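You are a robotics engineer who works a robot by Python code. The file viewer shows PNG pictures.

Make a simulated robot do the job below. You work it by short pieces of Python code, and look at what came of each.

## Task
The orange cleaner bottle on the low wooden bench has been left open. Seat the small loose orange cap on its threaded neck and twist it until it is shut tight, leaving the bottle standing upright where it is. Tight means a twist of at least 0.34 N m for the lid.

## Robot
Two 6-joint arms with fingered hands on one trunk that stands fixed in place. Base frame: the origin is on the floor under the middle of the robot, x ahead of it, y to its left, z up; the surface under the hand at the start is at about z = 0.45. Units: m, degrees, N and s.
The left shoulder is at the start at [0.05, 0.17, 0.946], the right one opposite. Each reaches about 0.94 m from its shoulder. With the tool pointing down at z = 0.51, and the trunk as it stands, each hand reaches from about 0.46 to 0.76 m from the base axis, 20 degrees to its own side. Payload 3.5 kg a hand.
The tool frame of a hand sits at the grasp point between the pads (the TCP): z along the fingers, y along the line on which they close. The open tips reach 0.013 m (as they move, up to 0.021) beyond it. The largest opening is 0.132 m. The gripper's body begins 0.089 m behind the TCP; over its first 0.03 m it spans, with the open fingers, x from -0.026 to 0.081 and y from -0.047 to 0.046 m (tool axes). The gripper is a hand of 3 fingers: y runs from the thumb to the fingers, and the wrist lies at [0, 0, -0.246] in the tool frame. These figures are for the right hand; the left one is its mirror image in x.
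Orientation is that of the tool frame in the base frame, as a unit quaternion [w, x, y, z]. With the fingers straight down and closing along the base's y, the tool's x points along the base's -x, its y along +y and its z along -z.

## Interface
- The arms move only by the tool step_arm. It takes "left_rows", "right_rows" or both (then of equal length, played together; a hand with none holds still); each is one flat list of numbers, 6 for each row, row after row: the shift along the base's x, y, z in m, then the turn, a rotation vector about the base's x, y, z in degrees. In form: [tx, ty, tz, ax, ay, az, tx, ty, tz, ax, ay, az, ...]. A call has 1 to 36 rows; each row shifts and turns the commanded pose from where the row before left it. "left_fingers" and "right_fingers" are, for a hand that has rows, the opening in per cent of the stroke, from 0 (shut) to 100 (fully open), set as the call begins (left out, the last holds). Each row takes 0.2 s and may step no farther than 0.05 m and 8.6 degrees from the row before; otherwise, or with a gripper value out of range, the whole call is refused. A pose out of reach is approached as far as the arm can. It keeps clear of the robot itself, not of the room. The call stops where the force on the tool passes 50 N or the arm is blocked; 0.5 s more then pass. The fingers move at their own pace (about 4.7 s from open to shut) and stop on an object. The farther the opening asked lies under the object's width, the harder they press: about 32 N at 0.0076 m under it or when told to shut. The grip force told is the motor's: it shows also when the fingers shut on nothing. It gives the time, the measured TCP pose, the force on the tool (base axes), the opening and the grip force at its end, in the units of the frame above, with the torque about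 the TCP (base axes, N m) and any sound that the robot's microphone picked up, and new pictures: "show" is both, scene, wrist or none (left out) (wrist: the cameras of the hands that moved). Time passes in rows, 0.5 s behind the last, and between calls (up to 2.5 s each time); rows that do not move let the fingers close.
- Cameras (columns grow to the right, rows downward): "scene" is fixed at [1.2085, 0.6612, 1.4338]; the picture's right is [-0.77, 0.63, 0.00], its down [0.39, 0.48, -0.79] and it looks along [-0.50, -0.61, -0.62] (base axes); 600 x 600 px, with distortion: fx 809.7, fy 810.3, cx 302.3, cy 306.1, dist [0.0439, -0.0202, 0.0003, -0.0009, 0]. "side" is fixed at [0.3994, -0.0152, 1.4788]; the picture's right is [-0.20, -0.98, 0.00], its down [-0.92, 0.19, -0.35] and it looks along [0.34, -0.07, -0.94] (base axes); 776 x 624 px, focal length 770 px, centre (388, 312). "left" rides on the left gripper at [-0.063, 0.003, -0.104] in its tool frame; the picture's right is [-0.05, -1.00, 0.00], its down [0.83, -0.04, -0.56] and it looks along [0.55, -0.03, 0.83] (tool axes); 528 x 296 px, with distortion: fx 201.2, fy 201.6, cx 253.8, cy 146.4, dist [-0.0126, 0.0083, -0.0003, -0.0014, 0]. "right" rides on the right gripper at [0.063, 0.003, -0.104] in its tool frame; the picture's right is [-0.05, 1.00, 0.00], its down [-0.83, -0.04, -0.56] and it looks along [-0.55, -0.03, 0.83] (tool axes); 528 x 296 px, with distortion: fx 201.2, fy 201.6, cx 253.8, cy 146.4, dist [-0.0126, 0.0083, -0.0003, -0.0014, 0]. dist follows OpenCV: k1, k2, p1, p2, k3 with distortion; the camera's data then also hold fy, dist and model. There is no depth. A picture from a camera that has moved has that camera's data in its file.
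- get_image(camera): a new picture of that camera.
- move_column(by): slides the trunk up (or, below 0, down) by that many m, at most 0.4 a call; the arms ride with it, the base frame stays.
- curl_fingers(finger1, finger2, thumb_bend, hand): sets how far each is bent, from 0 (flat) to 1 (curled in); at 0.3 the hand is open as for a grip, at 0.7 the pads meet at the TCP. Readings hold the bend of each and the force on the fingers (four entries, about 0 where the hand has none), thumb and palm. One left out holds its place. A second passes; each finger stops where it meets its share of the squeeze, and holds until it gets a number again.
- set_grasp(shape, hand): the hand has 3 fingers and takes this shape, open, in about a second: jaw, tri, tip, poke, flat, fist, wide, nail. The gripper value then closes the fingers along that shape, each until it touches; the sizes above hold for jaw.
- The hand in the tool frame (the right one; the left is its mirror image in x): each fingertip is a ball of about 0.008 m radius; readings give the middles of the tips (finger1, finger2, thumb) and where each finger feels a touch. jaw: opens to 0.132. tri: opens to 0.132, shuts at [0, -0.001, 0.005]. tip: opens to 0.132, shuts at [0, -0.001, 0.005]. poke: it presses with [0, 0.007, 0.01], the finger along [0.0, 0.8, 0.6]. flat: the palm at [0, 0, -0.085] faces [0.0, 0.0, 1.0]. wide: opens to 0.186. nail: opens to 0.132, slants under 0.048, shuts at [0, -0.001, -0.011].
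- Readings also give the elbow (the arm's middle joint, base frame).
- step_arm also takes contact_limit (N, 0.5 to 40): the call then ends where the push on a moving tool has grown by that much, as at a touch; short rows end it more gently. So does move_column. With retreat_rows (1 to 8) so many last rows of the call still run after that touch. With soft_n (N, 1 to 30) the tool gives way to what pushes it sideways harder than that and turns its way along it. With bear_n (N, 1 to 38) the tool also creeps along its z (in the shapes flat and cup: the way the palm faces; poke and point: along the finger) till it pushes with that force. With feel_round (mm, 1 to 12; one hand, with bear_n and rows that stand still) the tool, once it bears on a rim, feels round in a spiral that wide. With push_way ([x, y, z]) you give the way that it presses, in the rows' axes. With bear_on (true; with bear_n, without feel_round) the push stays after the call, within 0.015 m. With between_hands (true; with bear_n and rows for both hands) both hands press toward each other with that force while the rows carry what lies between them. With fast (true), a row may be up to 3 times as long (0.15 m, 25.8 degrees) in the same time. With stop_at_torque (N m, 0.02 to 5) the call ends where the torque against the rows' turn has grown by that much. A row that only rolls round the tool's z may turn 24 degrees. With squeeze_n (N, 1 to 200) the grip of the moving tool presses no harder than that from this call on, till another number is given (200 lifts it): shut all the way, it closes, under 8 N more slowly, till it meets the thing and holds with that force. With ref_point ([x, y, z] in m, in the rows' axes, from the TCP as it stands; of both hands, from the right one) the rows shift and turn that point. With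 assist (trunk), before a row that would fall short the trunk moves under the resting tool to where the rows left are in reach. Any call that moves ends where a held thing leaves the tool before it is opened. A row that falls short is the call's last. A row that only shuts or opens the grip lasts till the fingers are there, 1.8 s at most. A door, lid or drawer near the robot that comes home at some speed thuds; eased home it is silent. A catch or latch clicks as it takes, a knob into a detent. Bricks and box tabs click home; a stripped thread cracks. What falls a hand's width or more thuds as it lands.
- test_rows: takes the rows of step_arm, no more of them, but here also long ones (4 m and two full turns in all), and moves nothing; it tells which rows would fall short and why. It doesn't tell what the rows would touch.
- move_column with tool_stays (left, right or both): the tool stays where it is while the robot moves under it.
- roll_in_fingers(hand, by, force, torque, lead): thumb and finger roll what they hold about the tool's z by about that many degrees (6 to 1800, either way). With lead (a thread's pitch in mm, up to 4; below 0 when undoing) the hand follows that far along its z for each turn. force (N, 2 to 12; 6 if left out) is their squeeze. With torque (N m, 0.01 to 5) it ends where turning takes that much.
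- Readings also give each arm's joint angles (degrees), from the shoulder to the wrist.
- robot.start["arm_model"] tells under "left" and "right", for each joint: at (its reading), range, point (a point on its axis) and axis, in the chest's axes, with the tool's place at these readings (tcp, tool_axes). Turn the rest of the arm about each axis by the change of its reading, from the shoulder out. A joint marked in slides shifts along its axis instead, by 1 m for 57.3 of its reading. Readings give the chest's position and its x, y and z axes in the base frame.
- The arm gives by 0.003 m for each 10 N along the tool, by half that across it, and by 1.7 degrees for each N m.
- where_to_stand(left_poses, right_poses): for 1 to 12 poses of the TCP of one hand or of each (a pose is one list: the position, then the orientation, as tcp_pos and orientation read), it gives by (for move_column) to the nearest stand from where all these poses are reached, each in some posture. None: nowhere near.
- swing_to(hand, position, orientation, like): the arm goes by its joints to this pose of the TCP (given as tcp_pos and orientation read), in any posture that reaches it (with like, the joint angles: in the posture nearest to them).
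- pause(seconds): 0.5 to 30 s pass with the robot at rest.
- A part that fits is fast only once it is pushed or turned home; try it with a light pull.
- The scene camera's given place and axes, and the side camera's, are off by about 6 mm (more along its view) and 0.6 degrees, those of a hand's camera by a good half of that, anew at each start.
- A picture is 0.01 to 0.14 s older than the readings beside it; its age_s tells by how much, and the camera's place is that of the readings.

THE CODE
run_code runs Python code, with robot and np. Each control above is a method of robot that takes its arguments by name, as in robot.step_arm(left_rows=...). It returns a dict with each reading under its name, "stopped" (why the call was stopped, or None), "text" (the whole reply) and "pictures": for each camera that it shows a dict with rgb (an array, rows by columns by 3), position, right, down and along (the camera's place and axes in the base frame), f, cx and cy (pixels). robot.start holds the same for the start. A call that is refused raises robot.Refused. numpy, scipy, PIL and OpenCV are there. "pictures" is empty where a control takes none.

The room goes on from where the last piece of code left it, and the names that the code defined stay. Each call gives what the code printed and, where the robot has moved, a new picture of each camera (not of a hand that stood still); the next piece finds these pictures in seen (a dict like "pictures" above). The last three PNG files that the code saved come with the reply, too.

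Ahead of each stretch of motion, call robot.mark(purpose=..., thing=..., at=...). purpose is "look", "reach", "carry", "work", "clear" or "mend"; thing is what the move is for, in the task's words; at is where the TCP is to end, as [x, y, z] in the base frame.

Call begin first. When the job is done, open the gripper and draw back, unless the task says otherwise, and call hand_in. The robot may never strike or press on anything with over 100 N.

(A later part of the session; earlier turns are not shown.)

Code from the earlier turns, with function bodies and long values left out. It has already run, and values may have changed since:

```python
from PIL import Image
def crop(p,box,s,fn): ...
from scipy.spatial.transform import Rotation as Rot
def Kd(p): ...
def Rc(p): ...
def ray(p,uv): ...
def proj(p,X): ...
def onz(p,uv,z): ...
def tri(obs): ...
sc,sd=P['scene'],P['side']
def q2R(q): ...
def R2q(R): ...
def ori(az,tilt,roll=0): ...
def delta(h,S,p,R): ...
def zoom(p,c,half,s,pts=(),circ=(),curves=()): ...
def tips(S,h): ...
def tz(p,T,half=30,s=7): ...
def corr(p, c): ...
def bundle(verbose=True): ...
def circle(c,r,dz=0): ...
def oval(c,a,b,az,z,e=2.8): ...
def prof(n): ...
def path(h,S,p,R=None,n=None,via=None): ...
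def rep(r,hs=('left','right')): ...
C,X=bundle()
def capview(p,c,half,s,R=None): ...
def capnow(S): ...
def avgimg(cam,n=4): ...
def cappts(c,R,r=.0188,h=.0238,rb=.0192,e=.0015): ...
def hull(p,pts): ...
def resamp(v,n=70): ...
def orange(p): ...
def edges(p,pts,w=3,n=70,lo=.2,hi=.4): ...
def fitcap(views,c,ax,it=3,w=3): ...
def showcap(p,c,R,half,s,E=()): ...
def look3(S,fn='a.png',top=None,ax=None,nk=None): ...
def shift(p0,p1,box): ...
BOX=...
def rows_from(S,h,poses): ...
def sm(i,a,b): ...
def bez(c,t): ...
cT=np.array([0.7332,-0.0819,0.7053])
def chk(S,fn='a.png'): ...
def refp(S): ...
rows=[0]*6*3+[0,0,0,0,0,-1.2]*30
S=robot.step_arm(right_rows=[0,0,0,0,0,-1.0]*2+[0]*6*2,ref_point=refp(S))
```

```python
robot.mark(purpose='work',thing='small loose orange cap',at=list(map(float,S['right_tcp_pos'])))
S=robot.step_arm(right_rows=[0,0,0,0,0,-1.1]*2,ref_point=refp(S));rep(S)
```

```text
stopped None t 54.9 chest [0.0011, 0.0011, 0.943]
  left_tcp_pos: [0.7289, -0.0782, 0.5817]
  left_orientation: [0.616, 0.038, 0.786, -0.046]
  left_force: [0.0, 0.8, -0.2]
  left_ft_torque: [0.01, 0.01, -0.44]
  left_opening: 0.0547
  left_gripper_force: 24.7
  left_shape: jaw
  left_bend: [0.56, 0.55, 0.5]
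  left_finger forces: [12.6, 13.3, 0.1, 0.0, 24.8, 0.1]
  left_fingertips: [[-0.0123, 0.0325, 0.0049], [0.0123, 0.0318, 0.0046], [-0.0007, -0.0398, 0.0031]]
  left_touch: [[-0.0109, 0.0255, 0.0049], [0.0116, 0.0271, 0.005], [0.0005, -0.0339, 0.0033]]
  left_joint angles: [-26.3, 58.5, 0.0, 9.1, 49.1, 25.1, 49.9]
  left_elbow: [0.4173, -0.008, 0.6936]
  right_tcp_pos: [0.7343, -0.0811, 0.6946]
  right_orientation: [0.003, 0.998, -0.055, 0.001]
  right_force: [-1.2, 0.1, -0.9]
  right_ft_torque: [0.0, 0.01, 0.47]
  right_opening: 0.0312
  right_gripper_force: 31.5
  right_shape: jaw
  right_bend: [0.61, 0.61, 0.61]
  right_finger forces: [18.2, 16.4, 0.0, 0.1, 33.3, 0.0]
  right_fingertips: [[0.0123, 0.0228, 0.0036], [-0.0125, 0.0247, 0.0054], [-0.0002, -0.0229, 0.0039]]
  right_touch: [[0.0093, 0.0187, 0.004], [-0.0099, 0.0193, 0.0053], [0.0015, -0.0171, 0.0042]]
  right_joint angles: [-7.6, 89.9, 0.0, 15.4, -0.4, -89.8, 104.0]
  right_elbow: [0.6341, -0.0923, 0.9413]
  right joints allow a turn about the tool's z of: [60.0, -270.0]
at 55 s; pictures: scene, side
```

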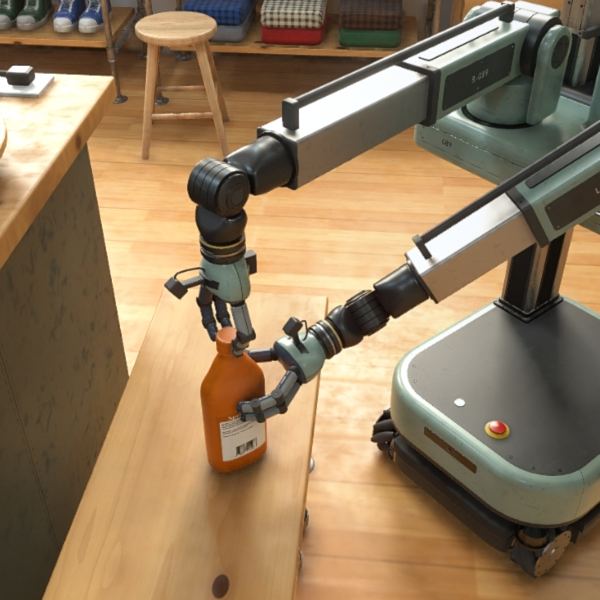

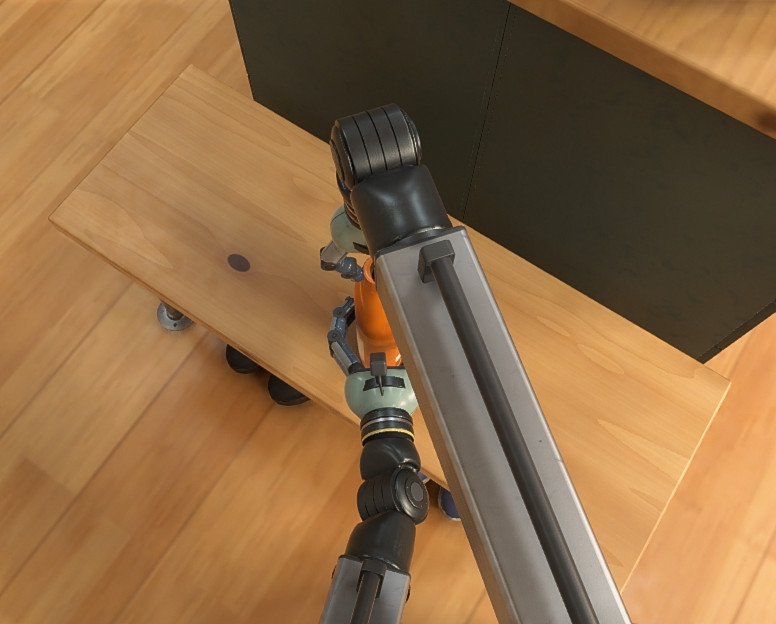

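```python
pr0=np.array(S['right_tcp_pos']);end=np.array([0.67,-0.21,0.82])
rr=[0.0]*24+path('right',S,end,n=10,via=[pr0+[-0.012,0,0.09]])
t=robot.test_rows(right_rows=rr);print(t['text'])
if 'every row' in t['text']:
    robot.mark(purpose='clear',thing='small loose orange cap',at=list(map(float,end)))
    S=robot.step_arm(right_rows=rr,right_fingers=60);rep(S)
    pl0=np.array(S['left_tcp_pos']);zl=q2R(S['left_orientation']).apply([0,0,1]);end=pl0-0.14*zl+[0,0,0.05]
    lr=[0.0]*30+path('left',S,end,n=9)
    t=robot.test_rows(left_rows=lr);print(t['text'])
    if 'every row' in t['text'] and not S['stopped']:
        robot.mark(purpose='clear',thing='orange cleaner bottle',at=list(map(float,end)))
        S=robot.step_arm(left_rows=lr,left_fingers=85);rep(S,('left',))
rawE={k:avgimg(k,3) for k in('scene','side','left','right')}
cE=cT-[0,0,.003]
Image.fromarray(np.vstack([np.hstack([showcap(corr(rawE[k],C[k]),cE,Rot.identity(),30,8) for k in('scene','side')]),np.hstack([zoom(sc,(232,400),80,3),zoom(rawE['scene'],(232,400),80,3)])])).save('a.png')
for k,bx in BOX.items():
    try: print(k,shift(sc,rawE['scene'],bx))
    except Exception as e: print(k,'n/a')
```

```text
every row is in reach
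right fingertips at the last pose, as now bent (base frame): [[0.678, -0.233, 0.816], [0.654, -0.231, 0.815], [0.672, -0.186, 0.816]]
stopped None t 59.1 chest [0.001, 0.0009, 0.943]
  left_tcp_pos: [0.7286, -0.0777, 0.5817]
  left_orientation: [0.617, 0.033, 0.786, -0.042]
  left_force: [-0.6, 2.0, -0.2]
  left_ft_torque: [-0.06, 0.01, -0.03]
  left_opening: 0.055
  left_gripper_force: 25.4
  left_shape: jaw
  left_bend: [0.56, 0.56, 0.51]
  left_finger forces: [11.4, 12.3, 0.0, 0.0, 23.0, 0.0]
  left_fingertips: [[-0.0124, 0.0307, 0.0055], [0.0123, 0.0318, 0.0046], [0.0004, -0.0407, 0.0045]]
  left_touch: [[-0.0108, 0.0256, 0.0052], [0.0124, 0.0269, 0.0055], [0.0008, -0.0351, 0.0041]]
  left_joint angles: [-26.6, 58.5, 0.0, 9.1, 50.6, 25.7, 48.9]
  left_elbow: [0.413, -0.0119, 0.6938]
  right_tcp_pos: [0.6671, -0.2067, 0.8186]
  right_orientation: [0.003, 0.998, -0.063, 0.001]
  right_force: [-0.2, 1.0, 0.5]
  right_ft_torque: [-0.04, 0.01, 0.0]
  right_opening: 0.0778
  right_gripper_force: 0.1
  right_shape: jaw
  right_bend: [0.46, 0.46, 0.47]
  right_finger forces: [0.0, 0.0, 0.0, 0.0, 0.1, 0.1]
  right_fingertips: [[0.0119, 0.0471, 0.0049], [-0.0117, 0.0471, 0.0055], [-0.0001, -0.0491, 0.0038]]
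  right_joint angles: [3.4, 101.3, 0.0, 12.1, -0.3, -101.2, 93.8]
  right_elbow: [0.5689, -0.1989, 1.0463]
  right joints allow a turn about the tool's z of: [70.0, -260.0]
every row is in reach
left fingertips at the last pose, as now bent (base frame): [[0.605, -0.033, 0.674], [0.6, -0.032, 0.651], [0.594, -0.104, 0.665]]
stopped None t 63.7 chest [0.0008, 0.0009, 0.943]
  left_tcp_pos: [0.5959, -0.0615, 0.6649]
  left_orientation: [0.617, 0.033, 0.785, -0.041]
  left_force: [-0.6, 1.2, -0.8]
  left_ft_torque: [0.0, 0.04, 0.02]
  left_opening: 0.1123
  left_gripper_force: 0.0
  left_shape: jaw
  left_bend: [0.36, 0.36, 0.36]
  left_finger forces: [0.1, 0.1, 0.0, 0.0, 0.0, 0.1]
  left_fingertips: [[-0.0124, 0.0638, 0.0048], [0.0122, 0.0645, 0.0063], [0.0004, -0.0666, 0.0044]]
  left_joint angles: [-33.8, 59.2, 0.0, 0.6, 62.0, 30.5, 40.2]
  left_elbow: [0.284, 0.0122, 0.7743]
  left joints allow a turn about the tool's z of: [210.0, -130.0]
barcode (array([-0.09, -0.42]), 0.995)
label ll (array([-0.46, -0.54]), 0.997)
label top (array([-0.08, -0.52]), 0.996)
shoulderR (array([ 0.44, -0.26]), 0.999)
shoulderL (array([ 0.23, -0.77]), 0.999)
at 64 s; pictures: scene, right, left, side, a.png
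```

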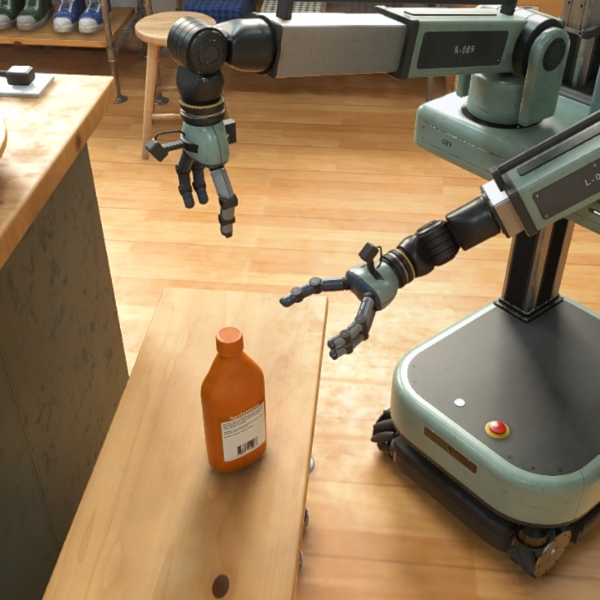

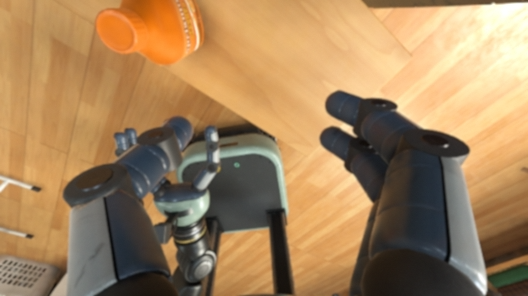

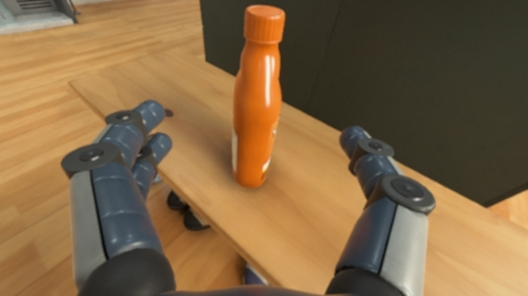

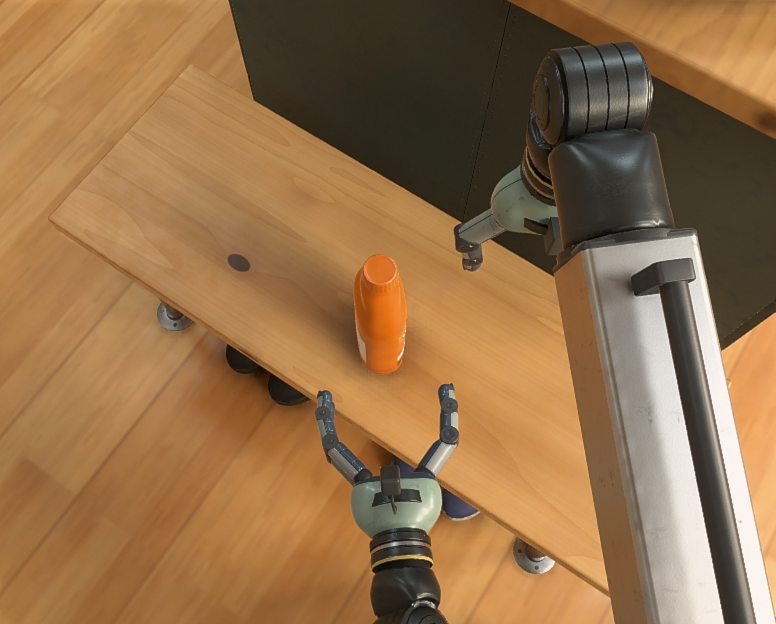

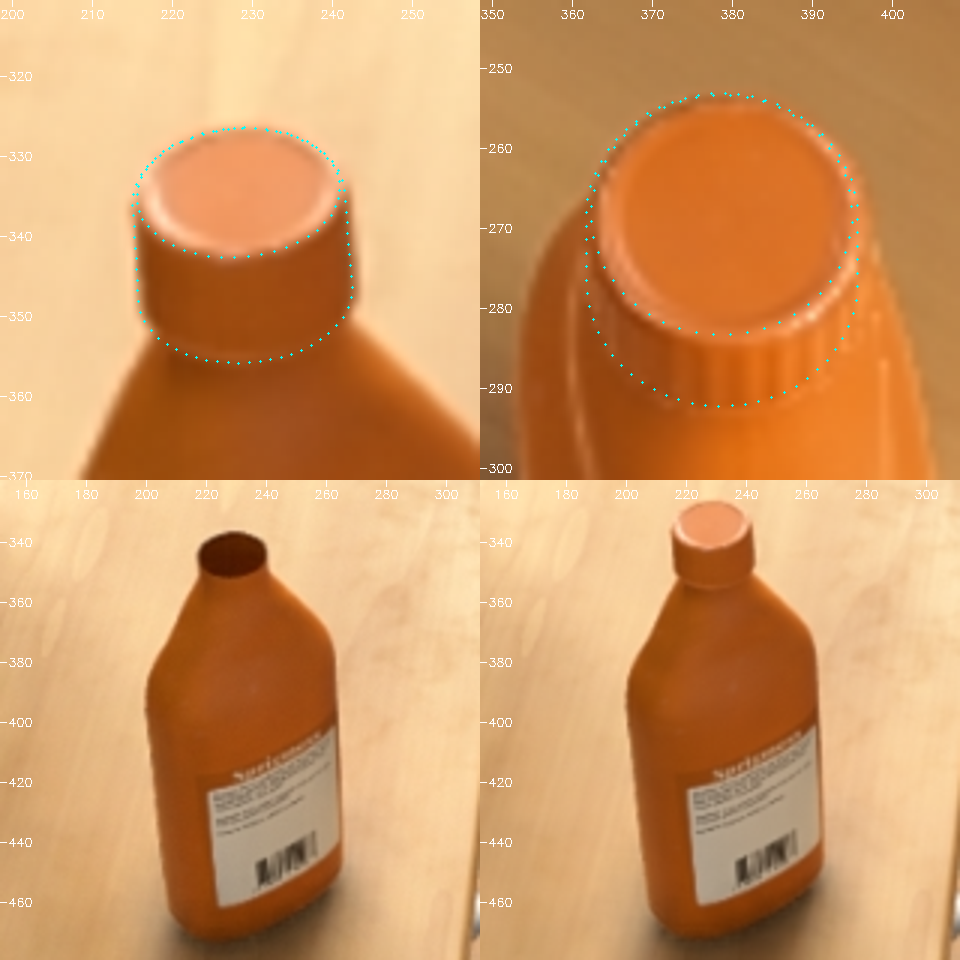

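Request:
hand_in()

```text
Handed in.
```

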